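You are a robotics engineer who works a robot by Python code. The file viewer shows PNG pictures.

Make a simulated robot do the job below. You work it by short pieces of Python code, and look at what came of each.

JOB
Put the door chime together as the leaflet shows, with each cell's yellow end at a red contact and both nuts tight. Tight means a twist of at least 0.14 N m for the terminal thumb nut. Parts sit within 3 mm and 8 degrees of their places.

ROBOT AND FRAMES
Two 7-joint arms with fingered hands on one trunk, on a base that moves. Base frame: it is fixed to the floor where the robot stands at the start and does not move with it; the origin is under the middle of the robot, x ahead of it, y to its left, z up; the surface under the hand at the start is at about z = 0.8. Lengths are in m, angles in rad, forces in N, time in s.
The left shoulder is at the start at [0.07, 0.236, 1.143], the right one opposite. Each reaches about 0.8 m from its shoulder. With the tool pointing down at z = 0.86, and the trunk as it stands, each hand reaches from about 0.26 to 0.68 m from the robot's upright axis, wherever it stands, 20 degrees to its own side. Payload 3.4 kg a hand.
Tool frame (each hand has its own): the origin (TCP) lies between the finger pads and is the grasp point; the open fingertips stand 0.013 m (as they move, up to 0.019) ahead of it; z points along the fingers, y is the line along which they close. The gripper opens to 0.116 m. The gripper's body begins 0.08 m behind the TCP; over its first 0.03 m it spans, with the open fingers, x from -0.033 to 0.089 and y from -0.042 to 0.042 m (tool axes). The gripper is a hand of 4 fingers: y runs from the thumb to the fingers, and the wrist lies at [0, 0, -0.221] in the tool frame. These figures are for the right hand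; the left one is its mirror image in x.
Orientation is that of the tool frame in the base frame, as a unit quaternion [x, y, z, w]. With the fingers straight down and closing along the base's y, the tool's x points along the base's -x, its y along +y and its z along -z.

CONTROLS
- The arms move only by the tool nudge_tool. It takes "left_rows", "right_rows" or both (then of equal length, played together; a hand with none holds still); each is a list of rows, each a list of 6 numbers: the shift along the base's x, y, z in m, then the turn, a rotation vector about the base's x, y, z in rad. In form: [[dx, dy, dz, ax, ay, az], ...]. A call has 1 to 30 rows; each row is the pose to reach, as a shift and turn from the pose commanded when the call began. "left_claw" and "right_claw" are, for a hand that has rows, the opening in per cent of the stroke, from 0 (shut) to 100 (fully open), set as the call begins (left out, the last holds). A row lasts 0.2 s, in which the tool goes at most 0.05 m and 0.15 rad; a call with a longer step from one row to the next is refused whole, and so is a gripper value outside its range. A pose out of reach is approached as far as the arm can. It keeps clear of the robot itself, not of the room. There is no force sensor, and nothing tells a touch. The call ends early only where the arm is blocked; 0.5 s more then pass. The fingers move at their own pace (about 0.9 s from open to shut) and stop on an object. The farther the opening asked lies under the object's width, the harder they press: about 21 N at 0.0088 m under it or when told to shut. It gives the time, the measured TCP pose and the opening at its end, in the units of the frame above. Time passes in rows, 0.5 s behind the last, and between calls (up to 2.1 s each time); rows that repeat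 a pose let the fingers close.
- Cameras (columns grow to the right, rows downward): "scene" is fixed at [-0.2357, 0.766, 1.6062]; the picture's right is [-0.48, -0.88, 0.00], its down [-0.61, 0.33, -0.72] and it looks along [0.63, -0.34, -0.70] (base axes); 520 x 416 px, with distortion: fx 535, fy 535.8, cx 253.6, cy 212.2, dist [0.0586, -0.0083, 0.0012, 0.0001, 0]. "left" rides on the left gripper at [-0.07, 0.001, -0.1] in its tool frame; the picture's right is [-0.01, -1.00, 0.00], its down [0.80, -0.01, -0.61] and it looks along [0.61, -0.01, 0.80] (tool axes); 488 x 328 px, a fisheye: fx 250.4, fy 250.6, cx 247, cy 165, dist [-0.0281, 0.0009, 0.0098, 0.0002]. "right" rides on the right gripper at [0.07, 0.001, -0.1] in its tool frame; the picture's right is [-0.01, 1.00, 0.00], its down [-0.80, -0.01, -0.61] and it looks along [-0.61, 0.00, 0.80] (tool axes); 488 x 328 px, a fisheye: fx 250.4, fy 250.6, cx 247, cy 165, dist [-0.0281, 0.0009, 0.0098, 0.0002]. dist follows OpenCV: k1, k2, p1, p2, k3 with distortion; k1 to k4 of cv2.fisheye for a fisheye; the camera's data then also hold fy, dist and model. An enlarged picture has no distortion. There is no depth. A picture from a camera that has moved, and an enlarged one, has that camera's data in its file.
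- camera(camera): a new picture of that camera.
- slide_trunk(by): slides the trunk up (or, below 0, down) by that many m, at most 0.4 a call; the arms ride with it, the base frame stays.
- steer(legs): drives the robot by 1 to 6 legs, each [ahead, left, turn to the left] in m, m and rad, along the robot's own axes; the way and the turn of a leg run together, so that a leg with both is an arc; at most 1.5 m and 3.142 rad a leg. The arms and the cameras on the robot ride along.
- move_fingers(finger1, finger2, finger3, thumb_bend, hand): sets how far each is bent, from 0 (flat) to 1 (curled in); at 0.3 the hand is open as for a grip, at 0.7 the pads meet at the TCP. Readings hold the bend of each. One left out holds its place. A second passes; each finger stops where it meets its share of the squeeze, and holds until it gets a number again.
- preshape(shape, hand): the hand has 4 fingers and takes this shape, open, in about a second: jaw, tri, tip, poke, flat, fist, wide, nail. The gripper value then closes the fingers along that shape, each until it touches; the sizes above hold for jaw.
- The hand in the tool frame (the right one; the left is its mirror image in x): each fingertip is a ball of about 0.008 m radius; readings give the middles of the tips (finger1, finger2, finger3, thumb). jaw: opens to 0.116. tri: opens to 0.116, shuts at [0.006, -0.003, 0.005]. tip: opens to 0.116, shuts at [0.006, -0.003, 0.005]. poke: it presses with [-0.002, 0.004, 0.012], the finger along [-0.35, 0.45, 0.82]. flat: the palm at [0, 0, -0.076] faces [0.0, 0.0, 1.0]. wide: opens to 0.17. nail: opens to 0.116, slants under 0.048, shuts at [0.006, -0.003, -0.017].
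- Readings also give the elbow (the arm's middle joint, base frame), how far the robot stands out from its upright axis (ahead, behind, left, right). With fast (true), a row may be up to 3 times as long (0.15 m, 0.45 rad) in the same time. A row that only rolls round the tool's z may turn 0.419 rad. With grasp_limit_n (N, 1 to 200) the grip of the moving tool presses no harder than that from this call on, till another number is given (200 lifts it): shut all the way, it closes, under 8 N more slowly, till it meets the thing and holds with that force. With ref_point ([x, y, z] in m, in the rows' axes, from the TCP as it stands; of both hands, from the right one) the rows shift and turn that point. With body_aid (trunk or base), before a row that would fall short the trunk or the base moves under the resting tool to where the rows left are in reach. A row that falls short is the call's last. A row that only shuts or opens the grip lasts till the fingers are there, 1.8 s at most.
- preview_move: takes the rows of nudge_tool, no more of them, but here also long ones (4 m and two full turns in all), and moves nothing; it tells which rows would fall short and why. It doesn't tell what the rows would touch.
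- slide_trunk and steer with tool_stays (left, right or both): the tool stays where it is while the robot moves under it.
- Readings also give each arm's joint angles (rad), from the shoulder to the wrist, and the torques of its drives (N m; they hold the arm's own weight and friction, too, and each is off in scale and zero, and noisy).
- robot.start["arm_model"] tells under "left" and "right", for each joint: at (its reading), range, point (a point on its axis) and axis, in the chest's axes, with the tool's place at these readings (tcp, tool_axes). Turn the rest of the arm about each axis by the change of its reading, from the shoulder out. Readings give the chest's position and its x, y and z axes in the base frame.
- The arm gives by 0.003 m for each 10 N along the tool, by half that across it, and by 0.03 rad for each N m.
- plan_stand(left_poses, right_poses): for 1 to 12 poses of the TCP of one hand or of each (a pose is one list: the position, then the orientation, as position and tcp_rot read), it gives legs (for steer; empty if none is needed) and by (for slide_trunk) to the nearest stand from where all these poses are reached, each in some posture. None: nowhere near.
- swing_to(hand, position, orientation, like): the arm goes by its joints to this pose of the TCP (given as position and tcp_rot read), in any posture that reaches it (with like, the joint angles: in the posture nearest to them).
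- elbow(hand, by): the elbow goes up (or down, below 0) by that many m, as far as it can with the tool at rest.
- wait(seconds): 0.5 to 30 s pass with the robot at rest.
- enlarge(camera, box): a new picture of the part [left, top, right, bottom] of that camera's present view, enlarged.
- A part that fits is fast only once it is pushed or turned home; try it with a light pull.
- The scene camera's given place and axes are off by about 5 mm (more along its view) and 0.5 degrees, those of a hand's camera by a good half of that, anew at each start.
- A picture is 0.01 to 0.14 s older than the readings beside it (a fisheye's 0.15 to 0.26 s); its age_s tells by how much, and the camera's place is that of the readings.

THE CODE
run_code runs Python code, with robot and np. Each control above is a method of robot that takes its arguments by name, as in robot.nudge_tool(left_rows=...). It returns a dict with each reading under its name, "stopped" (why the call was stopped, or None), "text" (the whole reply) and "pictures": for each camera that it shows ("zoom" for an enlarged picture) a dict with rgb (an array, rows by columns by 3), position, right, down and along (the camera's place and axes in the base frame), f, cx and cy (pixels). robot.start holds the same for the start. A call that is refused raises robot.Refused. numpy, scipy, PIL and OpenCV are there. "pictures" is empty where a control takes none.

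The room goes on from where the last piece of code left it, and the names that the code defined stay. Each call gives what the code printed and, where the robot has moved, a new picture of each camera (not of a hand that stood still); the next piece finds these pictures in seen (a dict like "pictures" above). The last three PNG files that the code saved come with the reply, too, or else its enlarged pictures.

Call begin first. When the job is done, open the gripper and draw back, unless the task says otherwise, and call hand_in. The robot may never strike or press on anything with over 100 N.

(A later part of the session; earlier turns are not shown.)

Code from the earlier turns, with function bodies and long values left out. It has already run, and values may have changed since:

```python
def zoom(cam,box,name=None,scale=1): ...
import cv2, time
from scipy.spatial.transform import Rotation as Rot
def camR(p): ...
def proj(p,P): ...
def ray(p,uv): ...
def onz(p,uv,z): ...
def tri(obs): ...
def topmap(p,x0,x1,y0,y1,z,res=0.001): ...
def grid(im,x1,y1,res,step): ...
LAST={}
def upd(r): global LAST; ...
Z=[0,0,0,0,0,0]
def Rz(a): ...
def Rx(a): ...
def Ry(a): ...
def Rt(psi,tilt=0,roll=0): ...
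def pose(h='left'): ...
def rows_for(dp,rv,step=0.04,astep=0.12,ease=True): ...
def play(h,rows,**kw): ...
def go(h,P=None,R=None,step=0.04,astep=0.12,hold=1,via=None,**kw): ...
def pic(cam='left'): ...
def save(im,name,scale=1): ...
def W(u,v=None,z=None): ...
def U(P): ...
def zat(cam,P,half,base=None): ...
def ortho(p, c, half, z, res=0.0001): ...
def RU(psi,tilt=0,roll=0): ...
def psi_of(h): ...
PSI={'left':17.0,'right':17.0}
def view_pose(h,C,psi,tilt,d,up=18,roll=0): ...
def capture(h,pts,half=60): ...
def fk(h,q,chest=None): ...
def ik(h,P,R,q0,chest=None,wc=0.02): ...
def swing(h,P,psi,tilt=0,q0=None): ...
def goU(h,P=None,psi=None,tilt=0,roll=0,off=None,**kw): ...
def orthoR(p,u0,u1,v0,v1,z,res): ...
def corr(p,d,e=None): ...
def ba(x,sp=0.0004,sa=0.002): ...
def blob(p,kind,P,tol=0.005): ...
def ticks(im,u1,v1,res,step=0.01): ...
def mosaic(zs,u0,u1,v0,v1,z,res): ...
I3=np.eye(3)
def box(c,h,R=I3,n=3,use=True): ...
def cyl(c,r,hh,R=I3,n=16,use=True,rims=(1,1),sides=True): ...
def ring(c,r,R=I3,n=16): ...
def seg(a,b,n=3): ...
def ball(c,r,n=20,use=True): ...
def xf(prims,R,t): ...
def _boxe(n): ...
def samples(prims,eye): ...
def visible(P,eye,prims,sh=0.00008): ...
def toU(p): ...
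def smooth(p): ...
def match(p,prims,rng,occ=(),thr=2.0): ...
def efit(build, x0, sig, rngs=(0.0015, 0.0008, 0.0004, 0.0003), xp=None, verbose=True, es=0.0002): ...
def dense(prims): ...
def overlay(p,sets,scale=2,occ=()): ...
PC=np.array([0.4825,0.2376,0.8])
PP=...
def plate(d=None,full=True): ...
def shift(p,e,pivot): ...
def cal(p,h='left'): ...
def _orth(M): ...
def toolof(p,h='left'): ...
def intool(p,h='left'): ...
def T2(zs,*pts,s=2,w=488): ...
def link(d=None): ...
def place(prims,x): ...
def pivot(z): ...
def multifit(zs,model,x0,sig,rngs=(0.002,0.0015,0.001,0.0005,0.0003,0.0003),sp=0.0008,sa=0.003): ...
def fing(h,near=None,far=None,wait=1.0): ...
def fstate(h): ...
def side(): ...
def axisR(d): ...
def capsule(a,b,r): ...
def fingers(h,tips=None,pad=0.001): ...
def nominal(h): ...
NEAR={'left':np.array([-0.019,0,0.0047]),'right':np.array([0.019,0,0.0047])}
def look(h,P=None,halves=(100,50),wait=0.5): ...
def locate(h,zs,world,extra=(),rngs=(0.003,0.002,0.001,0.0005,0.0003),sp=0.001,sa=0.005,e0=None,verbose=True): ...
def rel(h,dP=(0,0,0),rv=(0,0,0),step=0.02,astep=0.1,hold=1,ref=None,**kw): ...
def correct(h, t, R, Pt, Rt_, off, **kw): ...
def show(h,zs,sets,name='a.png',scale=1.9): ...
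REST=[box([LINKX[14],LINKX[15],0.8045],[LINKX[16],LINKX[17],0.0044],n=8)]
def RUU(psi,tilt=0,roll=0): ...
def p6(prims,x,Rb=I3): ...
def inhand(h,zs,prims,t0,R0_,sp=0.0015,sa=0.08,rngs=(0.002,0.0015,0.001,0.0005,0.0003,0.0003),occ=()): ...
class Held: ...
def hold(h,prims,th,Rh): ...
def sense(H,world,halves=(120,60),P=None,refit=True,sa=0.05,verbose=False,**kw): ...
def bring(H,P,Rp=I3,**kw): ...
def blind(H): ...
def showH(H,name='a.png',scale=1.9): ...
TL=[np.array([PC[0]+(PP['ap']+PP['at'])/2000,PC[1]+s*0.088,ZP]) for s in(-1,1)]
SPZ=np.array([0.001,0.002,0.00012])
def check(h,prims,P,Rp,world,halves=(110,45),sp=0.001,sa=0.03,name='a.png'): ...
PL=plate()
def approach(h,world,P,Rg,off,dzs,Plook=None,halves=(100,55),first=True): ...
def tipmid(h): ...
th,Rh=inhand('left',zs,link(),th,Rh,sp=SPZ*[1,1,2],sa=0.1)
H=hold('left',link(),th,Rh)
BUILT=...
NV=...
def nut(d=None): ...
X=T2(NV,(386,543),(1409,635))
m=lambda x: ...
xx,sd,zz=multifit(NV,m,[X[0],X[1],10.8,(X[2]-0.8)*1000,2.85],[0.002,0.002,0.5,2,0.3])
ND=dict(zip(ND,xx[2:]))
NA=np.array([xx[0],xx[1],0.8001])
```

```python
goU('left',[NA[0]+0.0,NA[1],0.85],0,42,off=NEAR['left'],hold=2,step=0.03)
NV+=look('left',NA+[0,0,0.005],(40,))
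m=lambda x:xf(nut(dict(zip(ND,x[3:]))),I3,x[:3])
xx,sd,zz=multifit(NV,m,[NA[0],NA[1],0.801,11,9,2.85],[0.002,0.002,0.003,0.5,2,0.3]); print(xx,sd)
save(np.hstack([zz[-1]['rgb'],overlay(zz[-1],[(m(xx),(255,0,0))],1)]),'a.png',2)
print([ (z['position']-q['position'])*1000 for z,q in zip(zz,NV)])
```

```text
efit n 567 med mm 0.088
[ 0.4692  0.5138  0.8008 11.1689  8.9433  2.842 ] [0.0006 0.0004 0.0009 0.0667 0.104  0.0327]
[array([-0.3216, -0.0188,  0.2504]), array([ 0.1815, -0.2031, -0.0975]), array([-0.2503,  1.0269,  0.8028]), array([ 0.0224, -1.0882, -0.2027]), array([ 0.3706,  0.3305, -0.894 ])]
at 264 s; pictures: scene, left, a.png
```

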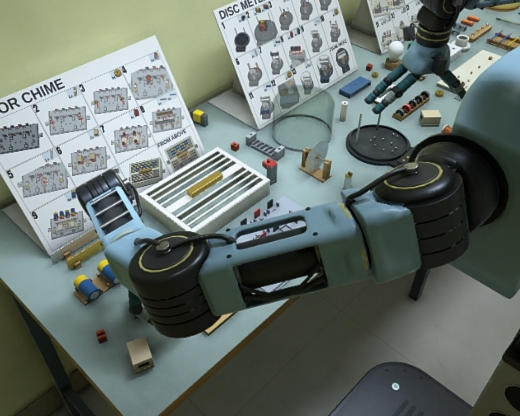

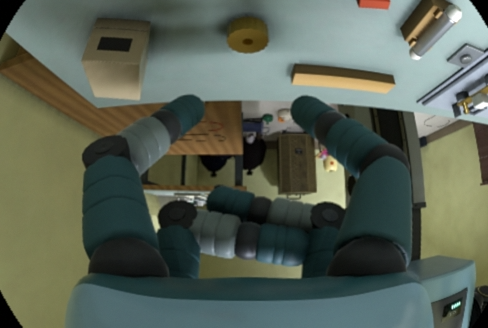

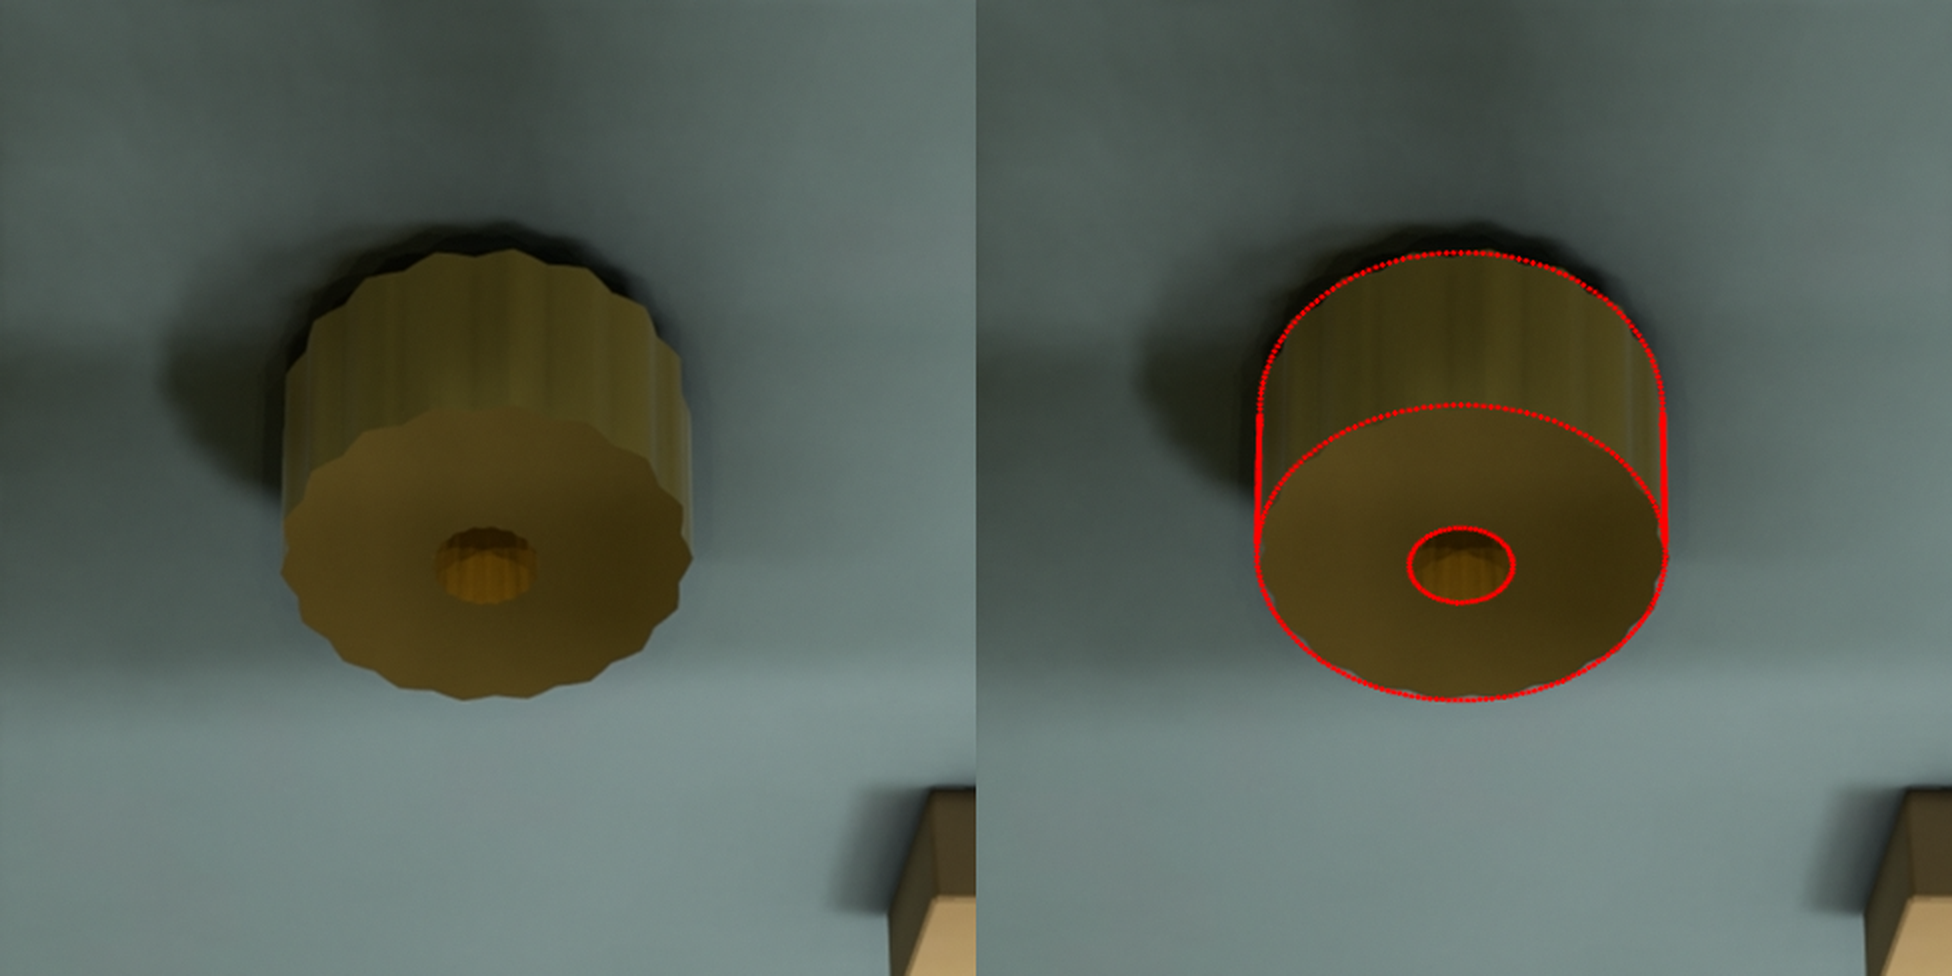

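```python
ND=dict(r=11.12,h=8.95,rh=2.83); NCOL=0.0013
def nut():
    d={k:v/1000 for k,v in ND.items()}
    return [cyl([0,0,NCOL+d['h']/2],d['r'],d['h']/2,n=47),ring([0,0,NCOL+d['h']],d['rh'],n=16)]
NA=np.array([0.4693,0.5138,0.8001])
goU('left',[NA[0],NA[1],0.87],0,8,off=NEAR['left'],step=0.03)
def claw(h,c,n=3,**kw):
    return upd(robot.nudge_tool(**{h+'_rows':[Z]*n,h+'_claw':c},**kw))
upd(robot.move_fingers(hand='left',finger3=0.4)); upd(robot.wait(seconds=2)); upd(robot.move_fingers(hand='left',finger2=0.5)); upd(robot.wait(seconds=2))
upd(robot.preshape(shape='tip',hand='left')); claw('left',27,5,grasp_limit_n=200); upd(robot.wait(seconds=1)); fstate('left')
goU('left',[NA[0],NA[1],0.835],0,8,off=NEAR['left'])
world=xf(nut(),I3,NA)+REST; Rg=RUU(0,8)
zs,t,R=approach('left',world,[NA[0]+0.0005,NA[1],0.8097],Rg,NEAR['left'],[0.006,0.002,0,None],halves=(130,50)); fstate('left')
show('left',zs,[(world,(255,0,0))])
```

```text
w 0.0313 [0.59, 0.59, 0.59, 0.59] [[-19.3, 24.2, 5.4], [19.7, 22.6, 4.8], [19.0, -24.5, 4.8], [-19.5, -23.8, 5.8]]
efit n 268 med mm 0.141
  cam shift mm [-0.2 -1.2  1. ] deg [-0.05 -0.01 -0.01] sd [0.18 0.1  0.26]
  move mm [  1.51   1.24 -19.24] deg [-0.01  0.42 -0.01]
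  move mm [-1.49  0.69 -3.64] deg [0.06 0.06 0.23]
  move mm [-0.32 -1.3  -1.05] deg [0.17 0.   0.31]
AT [-0.59 -0.6  -0.1 ] [0.3 0.3 0.4]
w 0.0311 [0.59, 0.59, 0.59, 0.59] [[-19.3, 24.2, 5.4], [19.7, 22.6, 4.8], [19.0, -24.5, 4.8], [-19.5, -23.8, 5.8]]
at 282 s; pictures: scene, left, a.png
```

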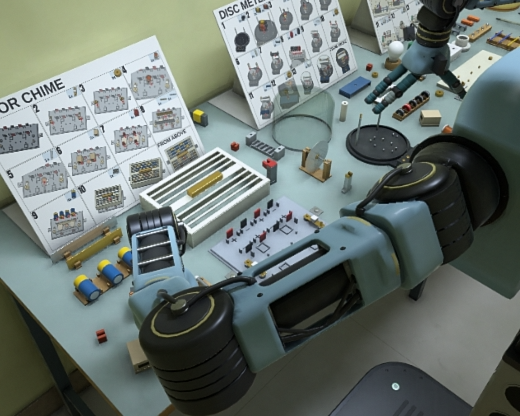

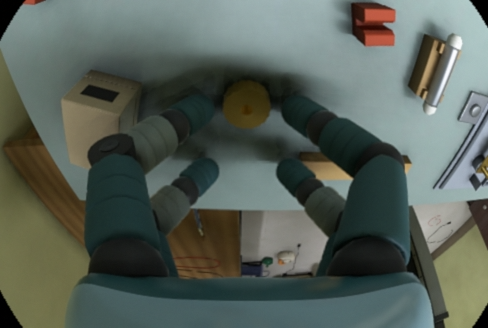

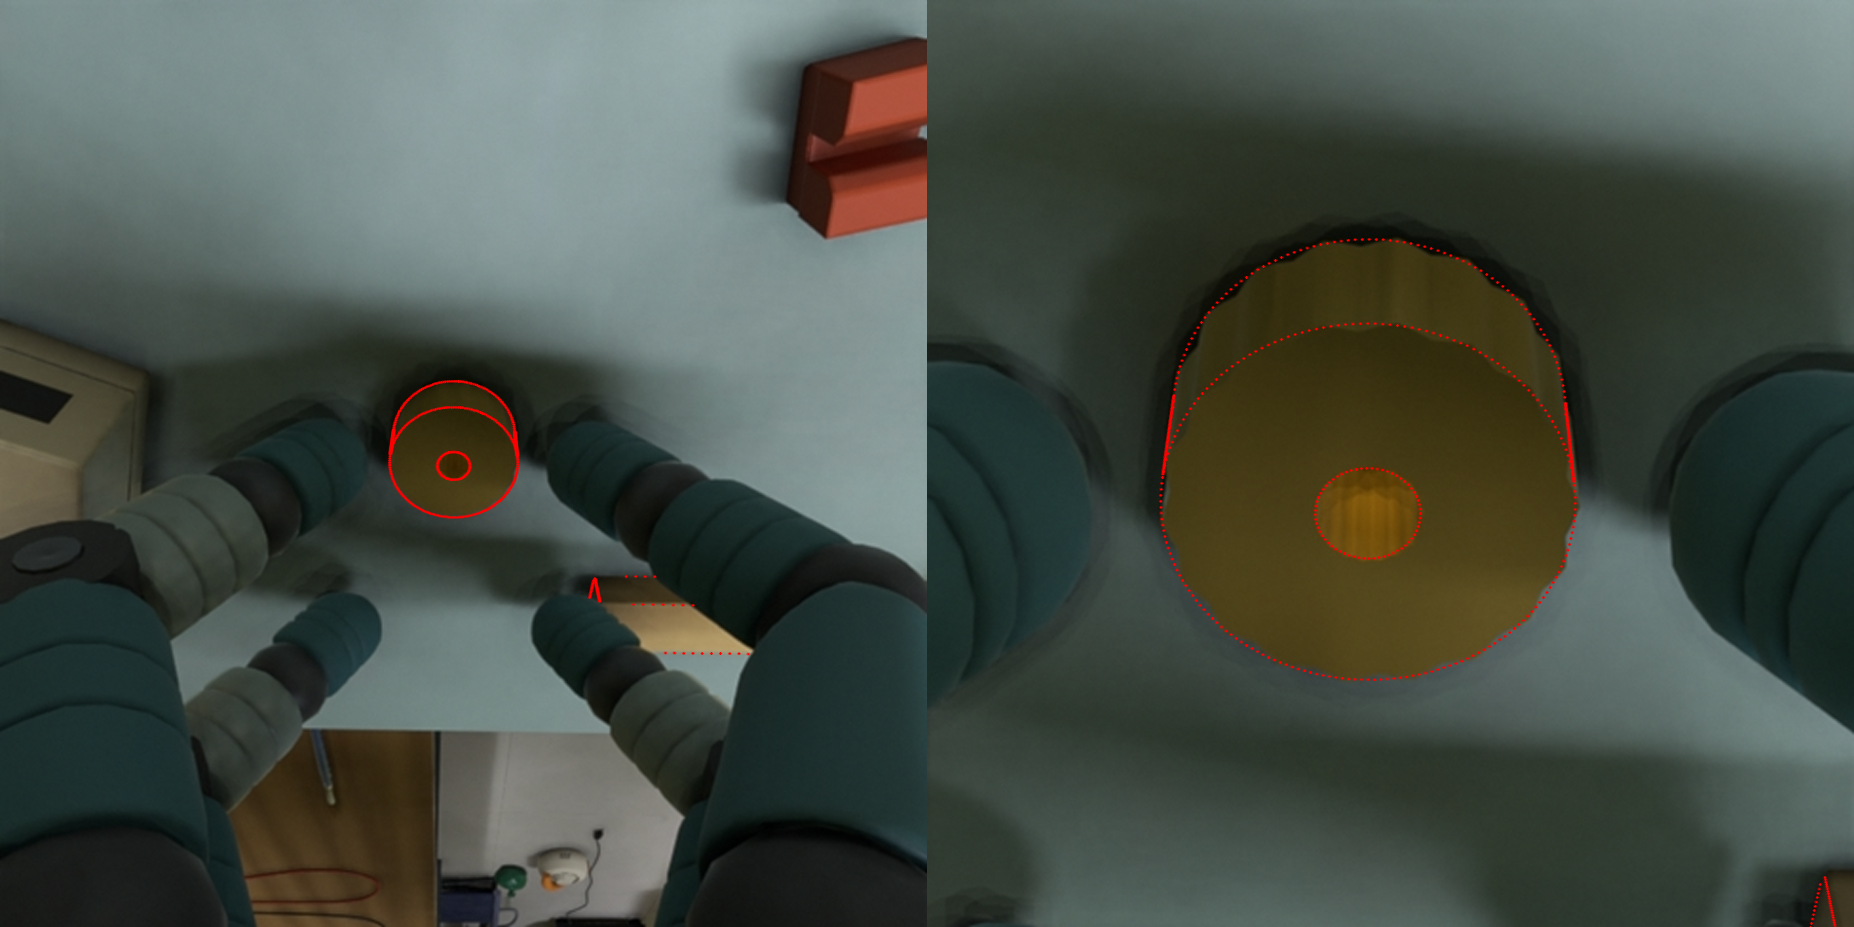

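```python
th=R.T@(NA-t); Rh=R.T.copy(); print(th)
claw('left',10,6,grasp_limit_n=10); fstate('left')
rel('left',[0,0,0.02],step=0.005); fstate('left')
zs=look('left',halves=(100,50))
th[1]=tipmid('left')[1]
th,Rh=inhand('left',zs,nut(),th,Rh,sp=SPZ*[2,1,3],sa=0.1)
t,R=toolof(zs[0]); show('left',zs,[(xf(xf(nut(),Rh,th),R,t),(255,0,0))])
print(Rot.from_matrix(R@Rh).as_euler('xyz',degrees=True))
```

```text
[-0.0205  0.0006  0.0141]
w 0.0156 [0.63, 0.72, 0.72, 0.65] [[-18.7, 17.9, 5.1], [19.1, 5.9, 0.9], [19.1, -6.8, 1.5], [-19.2, -13.3, 4.5]]
w 0.0156 [0.63, 0.72, 0.72, 0.65] [[-18.7, 17.9, 5.1], [19.1, 5.9, 0.9], [19.1, -6.8, 1.5], [-19.2, -13.3, 4.5]]
efit n 140 med mm 0.113
  in hand mm [-20.17   1.4   14.13] turned deg [1.8 0.1 0.3] sd [0.15 0.09 0.26] [1.04 0.48 5.67]
[-1.7108 -0.0256  0.1038]
at 286 s; pictures: scene, left, a.png
```

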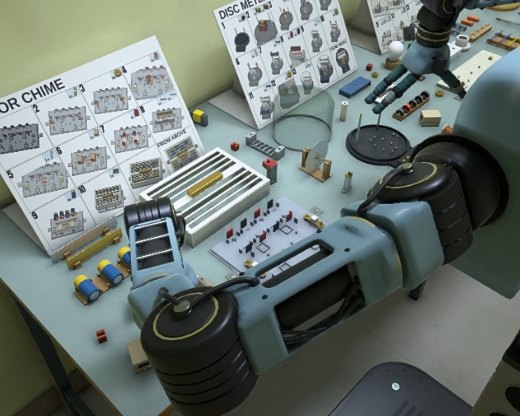

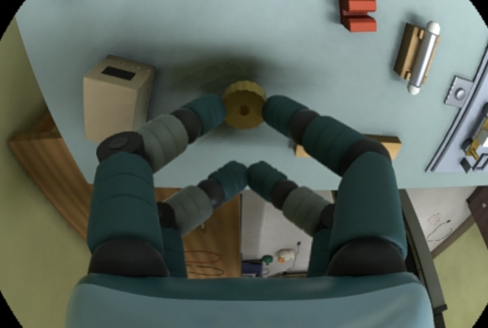

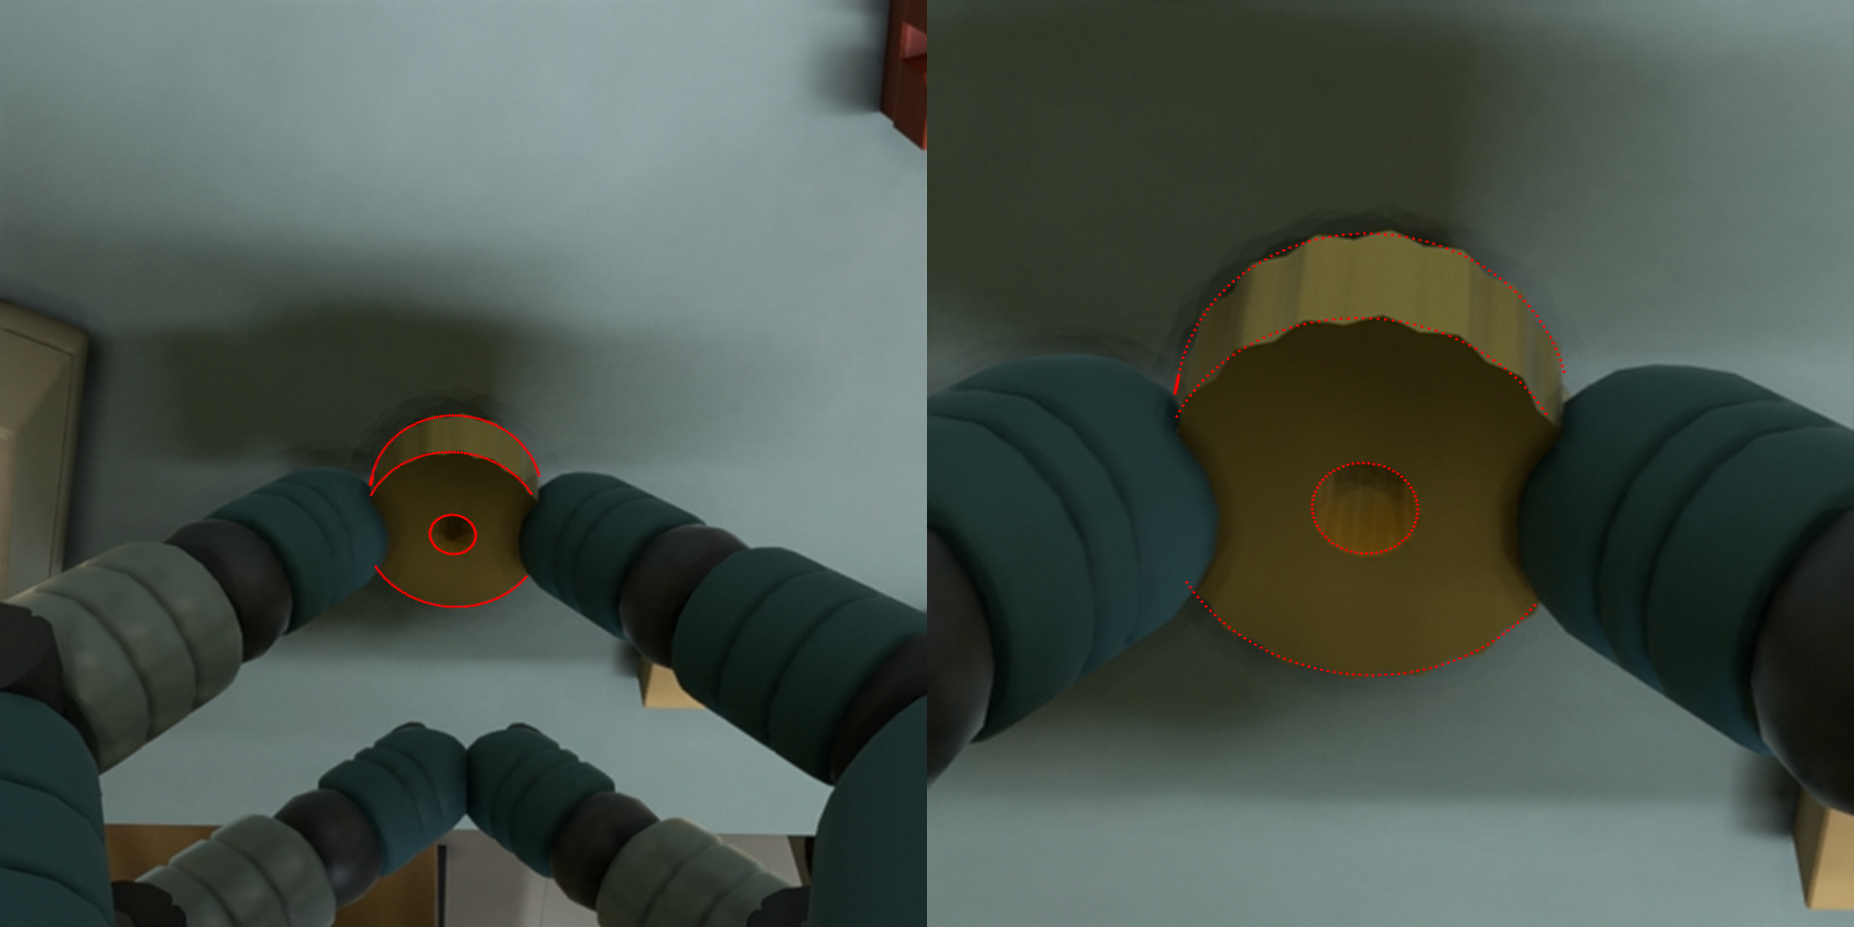

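```python
H=hold('left',nut(),th,Rh)
ST=[np.array([PC[0]+PP['at']/1000,PC[1]+s*0.0881,0.8158]) for s in(-1,1)]; print(ST)
WORLD=PL+BUILT
rel('left',[0,0,0.025]); blind(H); bring(H,ST[1]+[0,0,0.035],Rz(33),step=0.03); PSI['left']=33; blind(H); bring(H,ST[1]+[0,0,0.02],Rz(33))
def upright(H):
    z=H.Rp[:,2]; return Rot.from_rotvec(np.cross(z,[0,0,1])).as_matrix()@H.Rp
sense(H,WORLD,sp=SPZ,sa=0.02,verbose=True,halves=(130,70)); bring(H,ST[1]+[0,0,0.015],upright(H)); sense(H,WORLD,refit=False,halves=(130,70)); bring(H,ST[1]+[0,0,0.0115],upright(H)); sense(H,WORLD,refit=False,halves=(130,70))
showH(H)
```

```text
[array([0.4397, 0.1495, 0.8158]), array([0.4397, 0.3257, 0.8158])]
  move mm [ -28.96 -189.4     4.79] deg [ 1.82  0.47 32.81]
  move mm [  0.8   -2.34 -15.3 ] deg [-0.11 -0.05  0.03]
efit n 133 med mm 0.134
  in hand mm [-20.39   1.06  14.14] turned deg [-0.3 -0.5 -0.1] sd [0.09 0.1  0.12] [0.63 0.43 1.14]
efit n 369 med mm 0.194
  cam shift mm [ 0.   1.8 -0.4] deg [ 0.05  0.03 -0.09] sd [0.1  0.1  0.15]
PART at [440.64 324.08 834.63] rpy [ 0.5 -0.6 32.8]
  move mm [-0.9   1.62 -3.83] deg [-0.73  0.22  0.  ]
PART at [440.15 325.36 831.62] rpy [-0.1 -0.1 32.9]
  move mm [-0.41  0.34 -4.32] deg [ 0.03  0.16 -0.  ]
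PART at [439.1  326.42 826.49] rpy [-0.3 -0.  32.9]
at 293 s; pictures: scene, left, a.png
```

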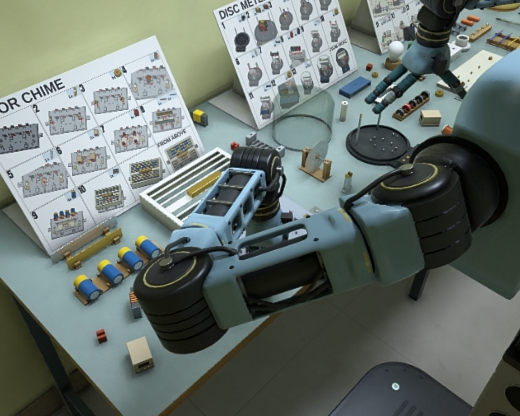

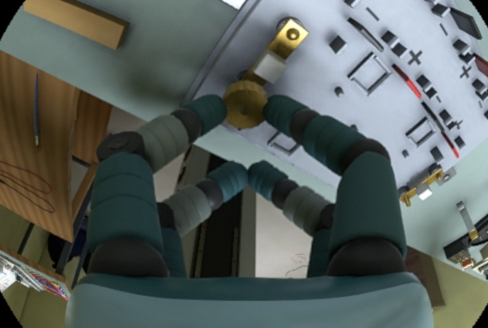

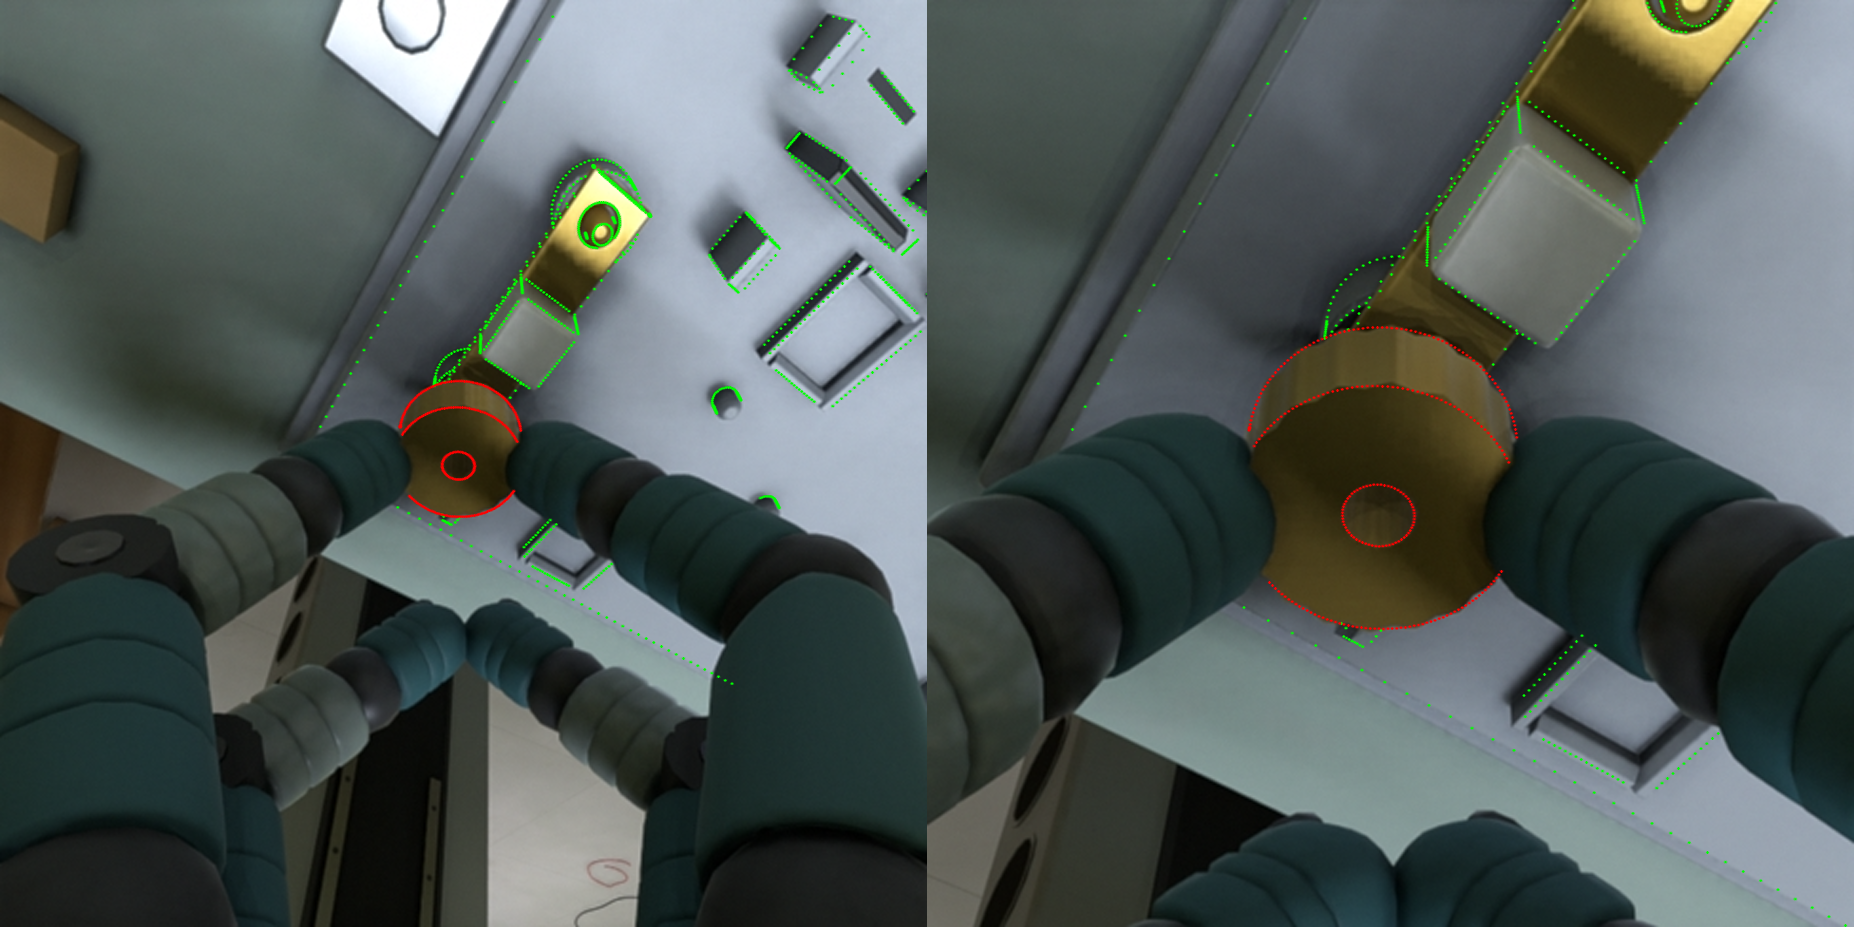

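```python
for z in (0.0095,0.0075,0.0055):
    bring(H,ST[1]+[0,0,z],upright(H),step=0.002); sense(H,WORLD,sp=np.array([0.001,0.001,0.0004]),sa=0.03,halves=(130,60)); fstate('left'); print(LAST['left_joint torques'])
    if H.P[2]>ST[1][2]+z+0.0012: break
showH(H)
```

```text
move mm [ 0.64 -0.72 -1.19] deg [0.26 0.2  0.  ]
efit n 138 med mm 0.121
  in hand mm [-20.44   1.15  14.19] turned deg [-1.   0.2 -0.2] sd [0.14 0.09 0.27] [0.63 0.45 1.7 ]
PART at [439.67 325.15 824.97] rpy [ 1.3  0.3 32.9]
w 0.0151 [0.64, 0.71, 0.71, 0.65] [[-18.6, 16.2, 3.9], [18.9, 6.9, 1.3], [19.1, -6.8, 1.5], [-18.7, -15.0, 4.1]]
[7.55, 2.28, 4.96, 3.15, 0.29, 0.11, 0.06]
  move mm [ 0.07  0.55 -1.67] deg [-0.91 -0.99 -0.  ]
efit n 137 med mm 0.123
  in hand mm [-20.35   1.39  14.28] turned deg [-0.6  0.2 -0.1] sd [0.15 0.09 0.27] [0.63 0.45 1.7 ]
PART at [439.61 326.39 824.01] rpy [ 0.5  0.5 32.7]
w 0.0151 [0.64, 0.71, 0.71, 0.65] [[-18.6, 16.2, 3.9], [18.9, 6.9, 1.3], [19.1, -6.8, 1.5], [-18.7, -15.0, 4.1]]
[7.57, 2.28, 4.85, 3.08, 0.3, 0.09, 0.07]
  move mm [ 0.13 -0.69 -2.71] deg [-0.15 -0.73  0.  ]
efit n 143 med mm 0.102
  in hand mm [-20.22   1.56  14.31] turned deg [-0.   0.4 -0. ] sd [0.14 0.08 0.26] [0.61 0.44 1.7 ]
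PART at [439.95 326.19 821.1 ] rpy [ 0.   0.4 32.8]
w 0.015 [0.64, 0.72, 0.71, 0.65] [[-19.7, 17.6, 4.8], [19.0, 6.2, 1.0], [19.1, -6.8, 1.5], [-18.7, -15.0, 4.1]]
[7.44, 2.09, 5.08, 3.22, 0.24, 0.01, 0.05]
at 296 s; pictures: scene, left, a.png
```

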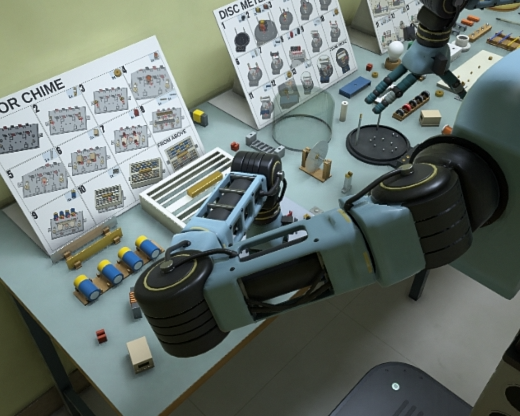

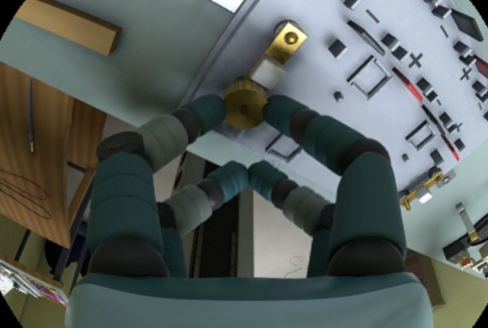

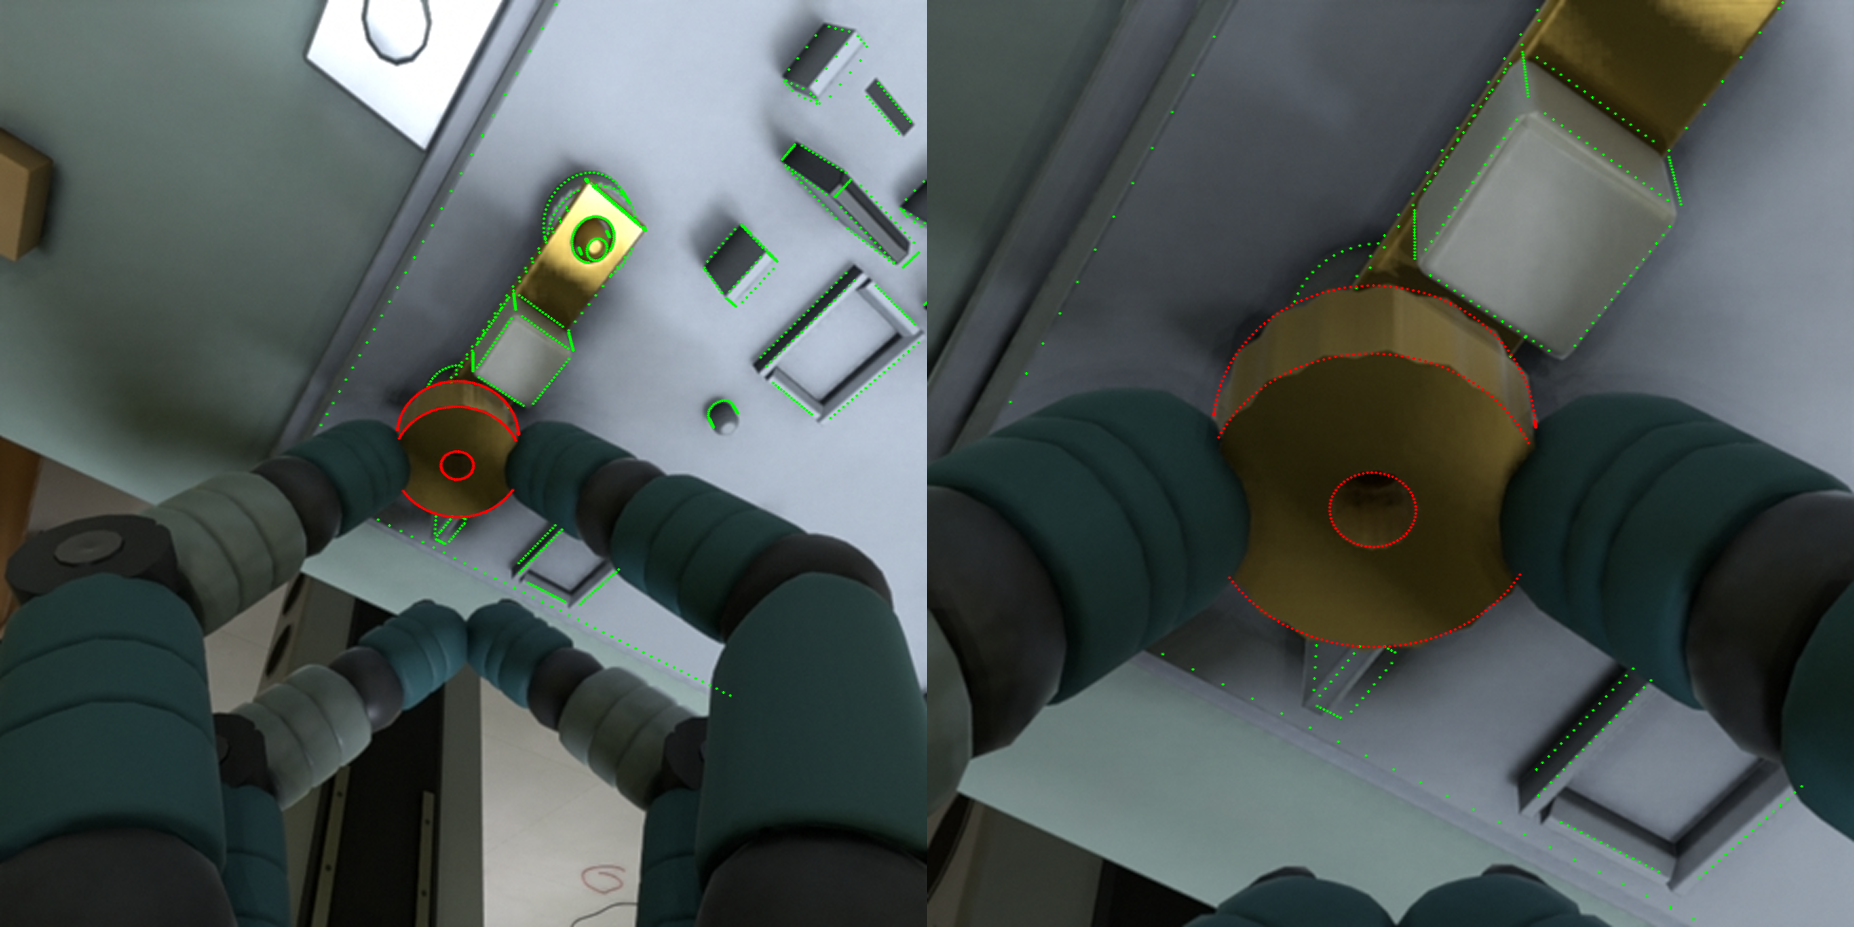

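```python
def occl(pr): return [dict(q,use=False) for q in pr]
WORLD=PL+occl(BUILT)
sense(H,WORLD,sp=np.array([0.001,0.001,0.0004]),sa=0.03,halves=(130,60),verbose=True)
for z in (0.0035,0.002,0.0005):
    bring(H,ST[1]+[0,0,z],upright(H),step=0.002); sense(H,WORLD,sp=np.array([0.001,0.001,0.0004]),sa=0.03,halves=(130,60)); fstate('left'); print(LAST['left_joint torques'])
    if H.P[2]>ST[1][2]+z+0.001: break
showH(H)
```

```text
efit n 143 med mm 0.111
  in hand mm [-20.17   1.54  14.34] turned deg [0.  0.2 0. ] sd [0.15 0.09 0.27] [0.62 0.46 1.7 ]
efit n 196 med mm 0.184
  cam shift mm [ 0.3  0.  -0.5] deg [-0.01 -0.02  0.12] sd [0.08 0.12 0.18]
PART at [439.69 325.41 820.71] rpy [ 0.2  0.3 33.1]
  move mm [ 0.05  0.29 -1.41] deg [ 0.  -0.4 -0. ]
efit n 140 med mm 0.118
  in hand mm [-19.8    1.63  14.4 ] turned deg [-0.1 -0.8 -0. ] sd [0.15 0.09 0.27] [0.64 0.45 1.7 ]
PART at [439.5  325.45 818.68] rpy [-0.1 -0.9 33.1]
w 0.015 [0.64, 0.72, 0.71, 0.65] [[-18.9, 17.8, 4.9], [19.0, 6.2, 1.0], [19.1, -6.8, 1.5], [-18.7, -15.0, 4.1]]
[7.88, 2.72, 5.03, 2.17, -0.16, 0.06, 0.05]
  move mm [ 0.24  0.25 -0.88] deg [-0.46  0.83 -0.  ]
efit n 137 med mm 0.118
  in hand mm [-19.75   1.78  14.37] turned deg [-0.1 -0.6 -0. ] sd [0.15 0.1  0.28] [0.68 0.47 1.7 ]
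PART at [439.33 325.4  818.68] rpy [-0.  -0.6 33.2]
w 0.0151 [0.63, 0.72, 0.71, 0.65] [[-18.9, 17.8, 4.9], [19.0, 6.2, 1.0], [19.1, -6.8, 1.5], [-19.4, -13.9, 3.0]]
[7.98, 2.28, 5.21, 2.2, -0.19, -0.25, 0.01]
  move mm [ 0.41  0.3  -2.38] deg [-0.3   0.53  0.  ]
efit n 136 med mm 0.127
  in hand mm [-18.66   1.74  14.21] turned deg [ 0.3 -0.3  0. ] sd [0.17 0.1  0.29] [0.69 0.47 1.7 ]
PART at [438.73 325.01 817.74] rpy [ 0.  -0.5 33.2]
w 0.0149 [0.63, 0.72, 0.71, 0.65] [[-18.9, 17.8, 4.9], [19.0, 6.2, 1.0], [19.1, -6.8, 1.5], [-18.1, -14.3, 3.8]]
[7.05, 3.47, 4.16, 1.48, -0.55, 0.16, 0.09]
at 300 s; pictures: scene, a.png
```

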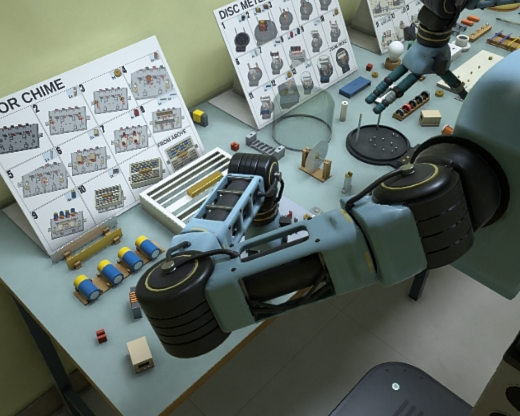

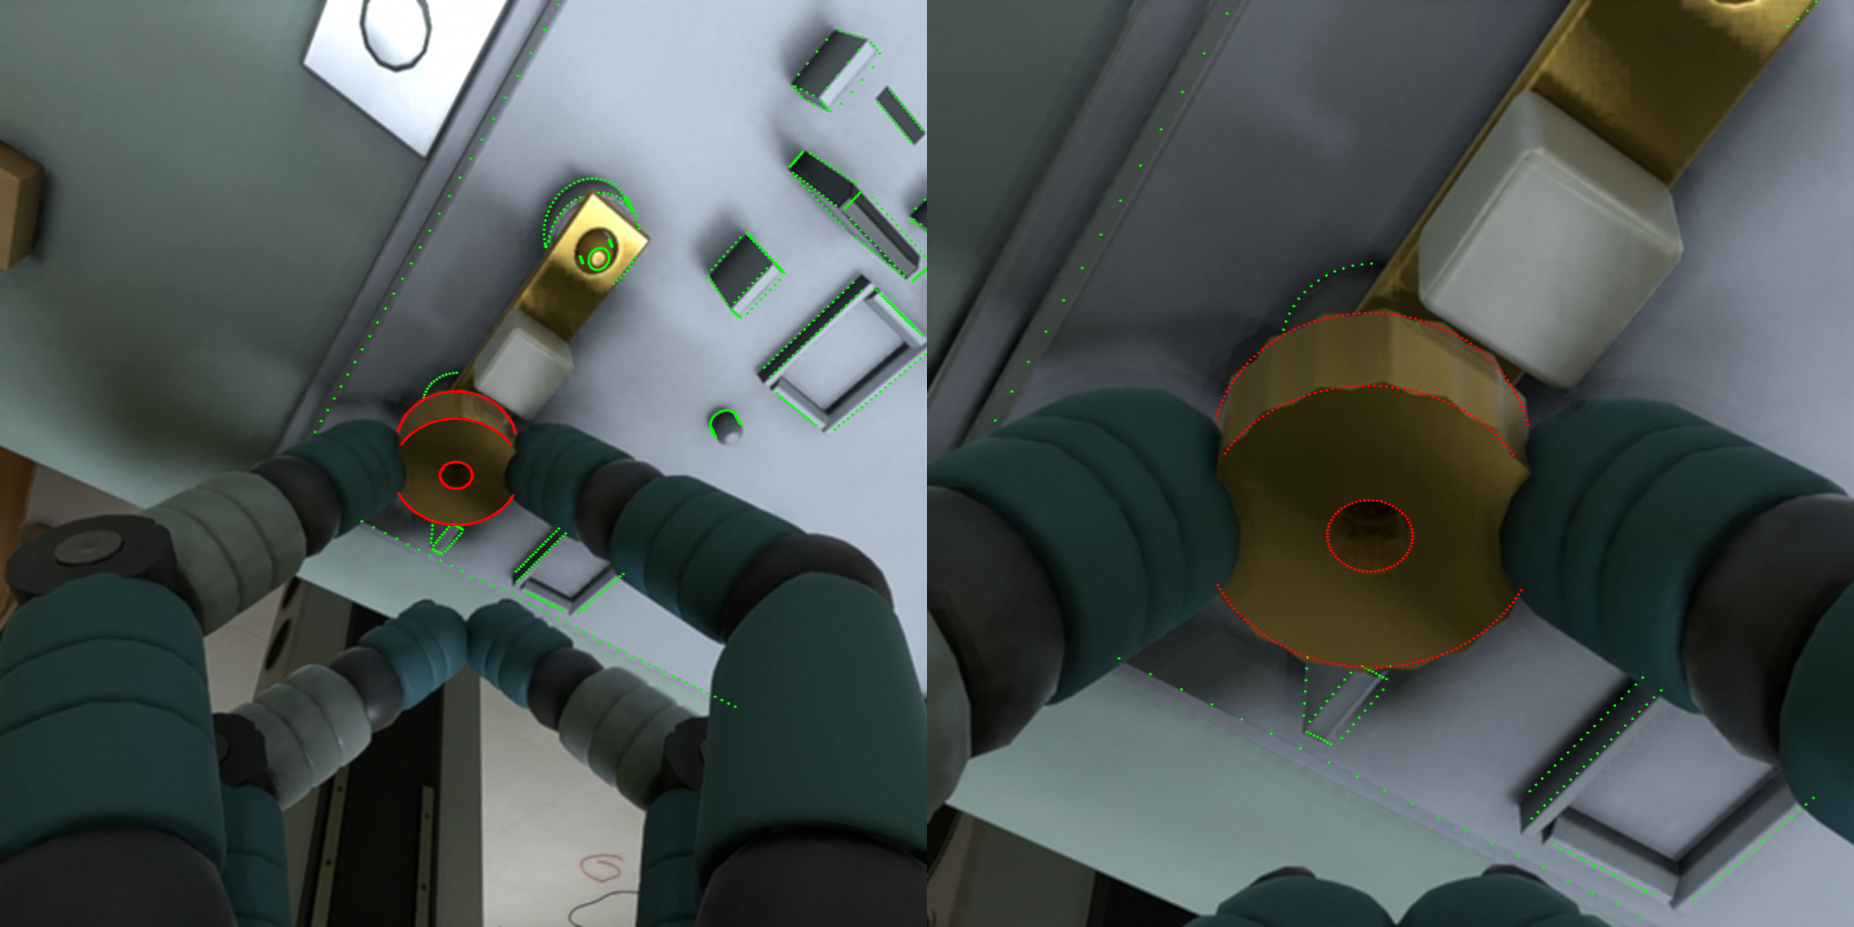

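```python
def knurl(p,c,occ=(),Ns=None):
    # c: nut origin in table axes; returns complex amplitude of the ridges
    im=smooth(p); th=np.radians(np.arange(0,360,1.0)); rs=np.arange(10.1,12.0,0.05)/1000; out=[]
    me=xf(nut(),I3,np.array(c)); me[0]=dict(me[0],r=0.0104)
    for z in (NCOL,NCOL+ND['h']/1000):
        P=np.stack([c[0]+np.outer(np.cos(th),rs),c[1]+np.outer(np.sin(th),rs),np.full((len(th),len(rs)),c[2]+z)],-1)
        uv=proj(p,P).astype(np.float32); pr=cv2.remap(im,uv[...,0],uv[...,1],cv2.INTER_LINEAR)
        g=np.linalg.norm(pr[:,2:]-pr[:,:-2],axis=2); r=rs[1:-1][g.argmax(1)]
        ok=visible(P[:,len(rs)//2],p['position'],me+list(occ))&(g.max(1)>2)&(g.argmax(1)>0)&(g.argmax(1)<g.shape[1]-1)
        for lab in np.split(np.where(ok)[0],np.where(np.diff(np.where(ok)[0])>4)[0]+1):
            if len(lab)>25:
                rr=r[lab]-np.polyval(np.polyfit(th[lab]-th[lab].mean(),r[lab],2 if len(lab)<120 else 4),th[lab]-th[lab].mean()); out.append(np.c_[th[lab],np.clip(rr,-0.0004,0.0004)])
    if not out: return np.zeros(len(Ns or [0]))
    o=np.vstack(out); return np.array([np.mean(o[:,1]*np.exp(1j*N*o[:,0]))*2000 for N in (Ns or [NK])])
for z in zz[:3]:
    a=knurl(z,[xx[0],xx[1],xx[2]-NCOL],Ns=list(range(16,23))); print(abs(a).round(2),np.degrees(np.angle(a)).round())
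def stroke(h,axis,deg,dz=0,astep=0.12,**kw):
    t=U(pose(h)[0]) if not hasattr(stroke,'t') or stroke.t is None else stroke.t; stroke.t=None
    ref=np.array(axis)-t; r=rel(h,[0,0,dz],[0,0,np.radians(deg)],astep=astep,ref=ref,**kw); PSI[h]+=deg; return r
stroke.t=H.t; stroke('left',[ST[1][0],ST[1][1],0.825],-58,astep=0.08); fstate('left'); print(LAST['left_joint torques'])
H.th[2]=0.012; H.th[0]=-0.02
sense(H,WORLD,sp=np.array([0.001,0.001,0.001]),sa=0.03,halves=(130,60),verbose=True); showH(H)
```

```text
[0.   0.02 0.19 0.05 0.02 0.01 0.01] [  98. -179. -119.  -72.   -3. -145. -107.]
[0.02 0.02 0.16 0.04 0.03 0.01 0.  ] [ -58.  -61. -114. -158. -171. -178.  -48.]
[0.01 0.02 0.19 0.07 0.03 0.03 0.03] [   1.  -57. -118.  154.  106.  159.  105.]
w 0.015 [0.64, 0.72, 0.71, 0.65] [[-19.3, 17.1, 4.6], [19.0, 6.2, 1.0], [19.1, -6.8, 1.5], [-18.5, -14.7, 4.0]]
[7.87, 2.79, 4.55, 1.77, -0.52, -0.15, 0.03]
efit n 133 med mm 0.110
  in hand mm [-19.04   1.13  12.41] turned deg [-0.6 -0.9 -0.1] sd [0.19 0.1  0.34] [0.71 0.44 1.7 ]
efit n 130 med mm 0.090
  cam shift mm [ 0.3  0.7 -0.6] deg [-0.02  0.16 -0.01] sd [0.08 0.11 0.17]
PART at [439.9  325.62 818.97] rpy [  0.5  -1.3 -25.1]
at 304 s; pictures: scene, left, a.png
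```

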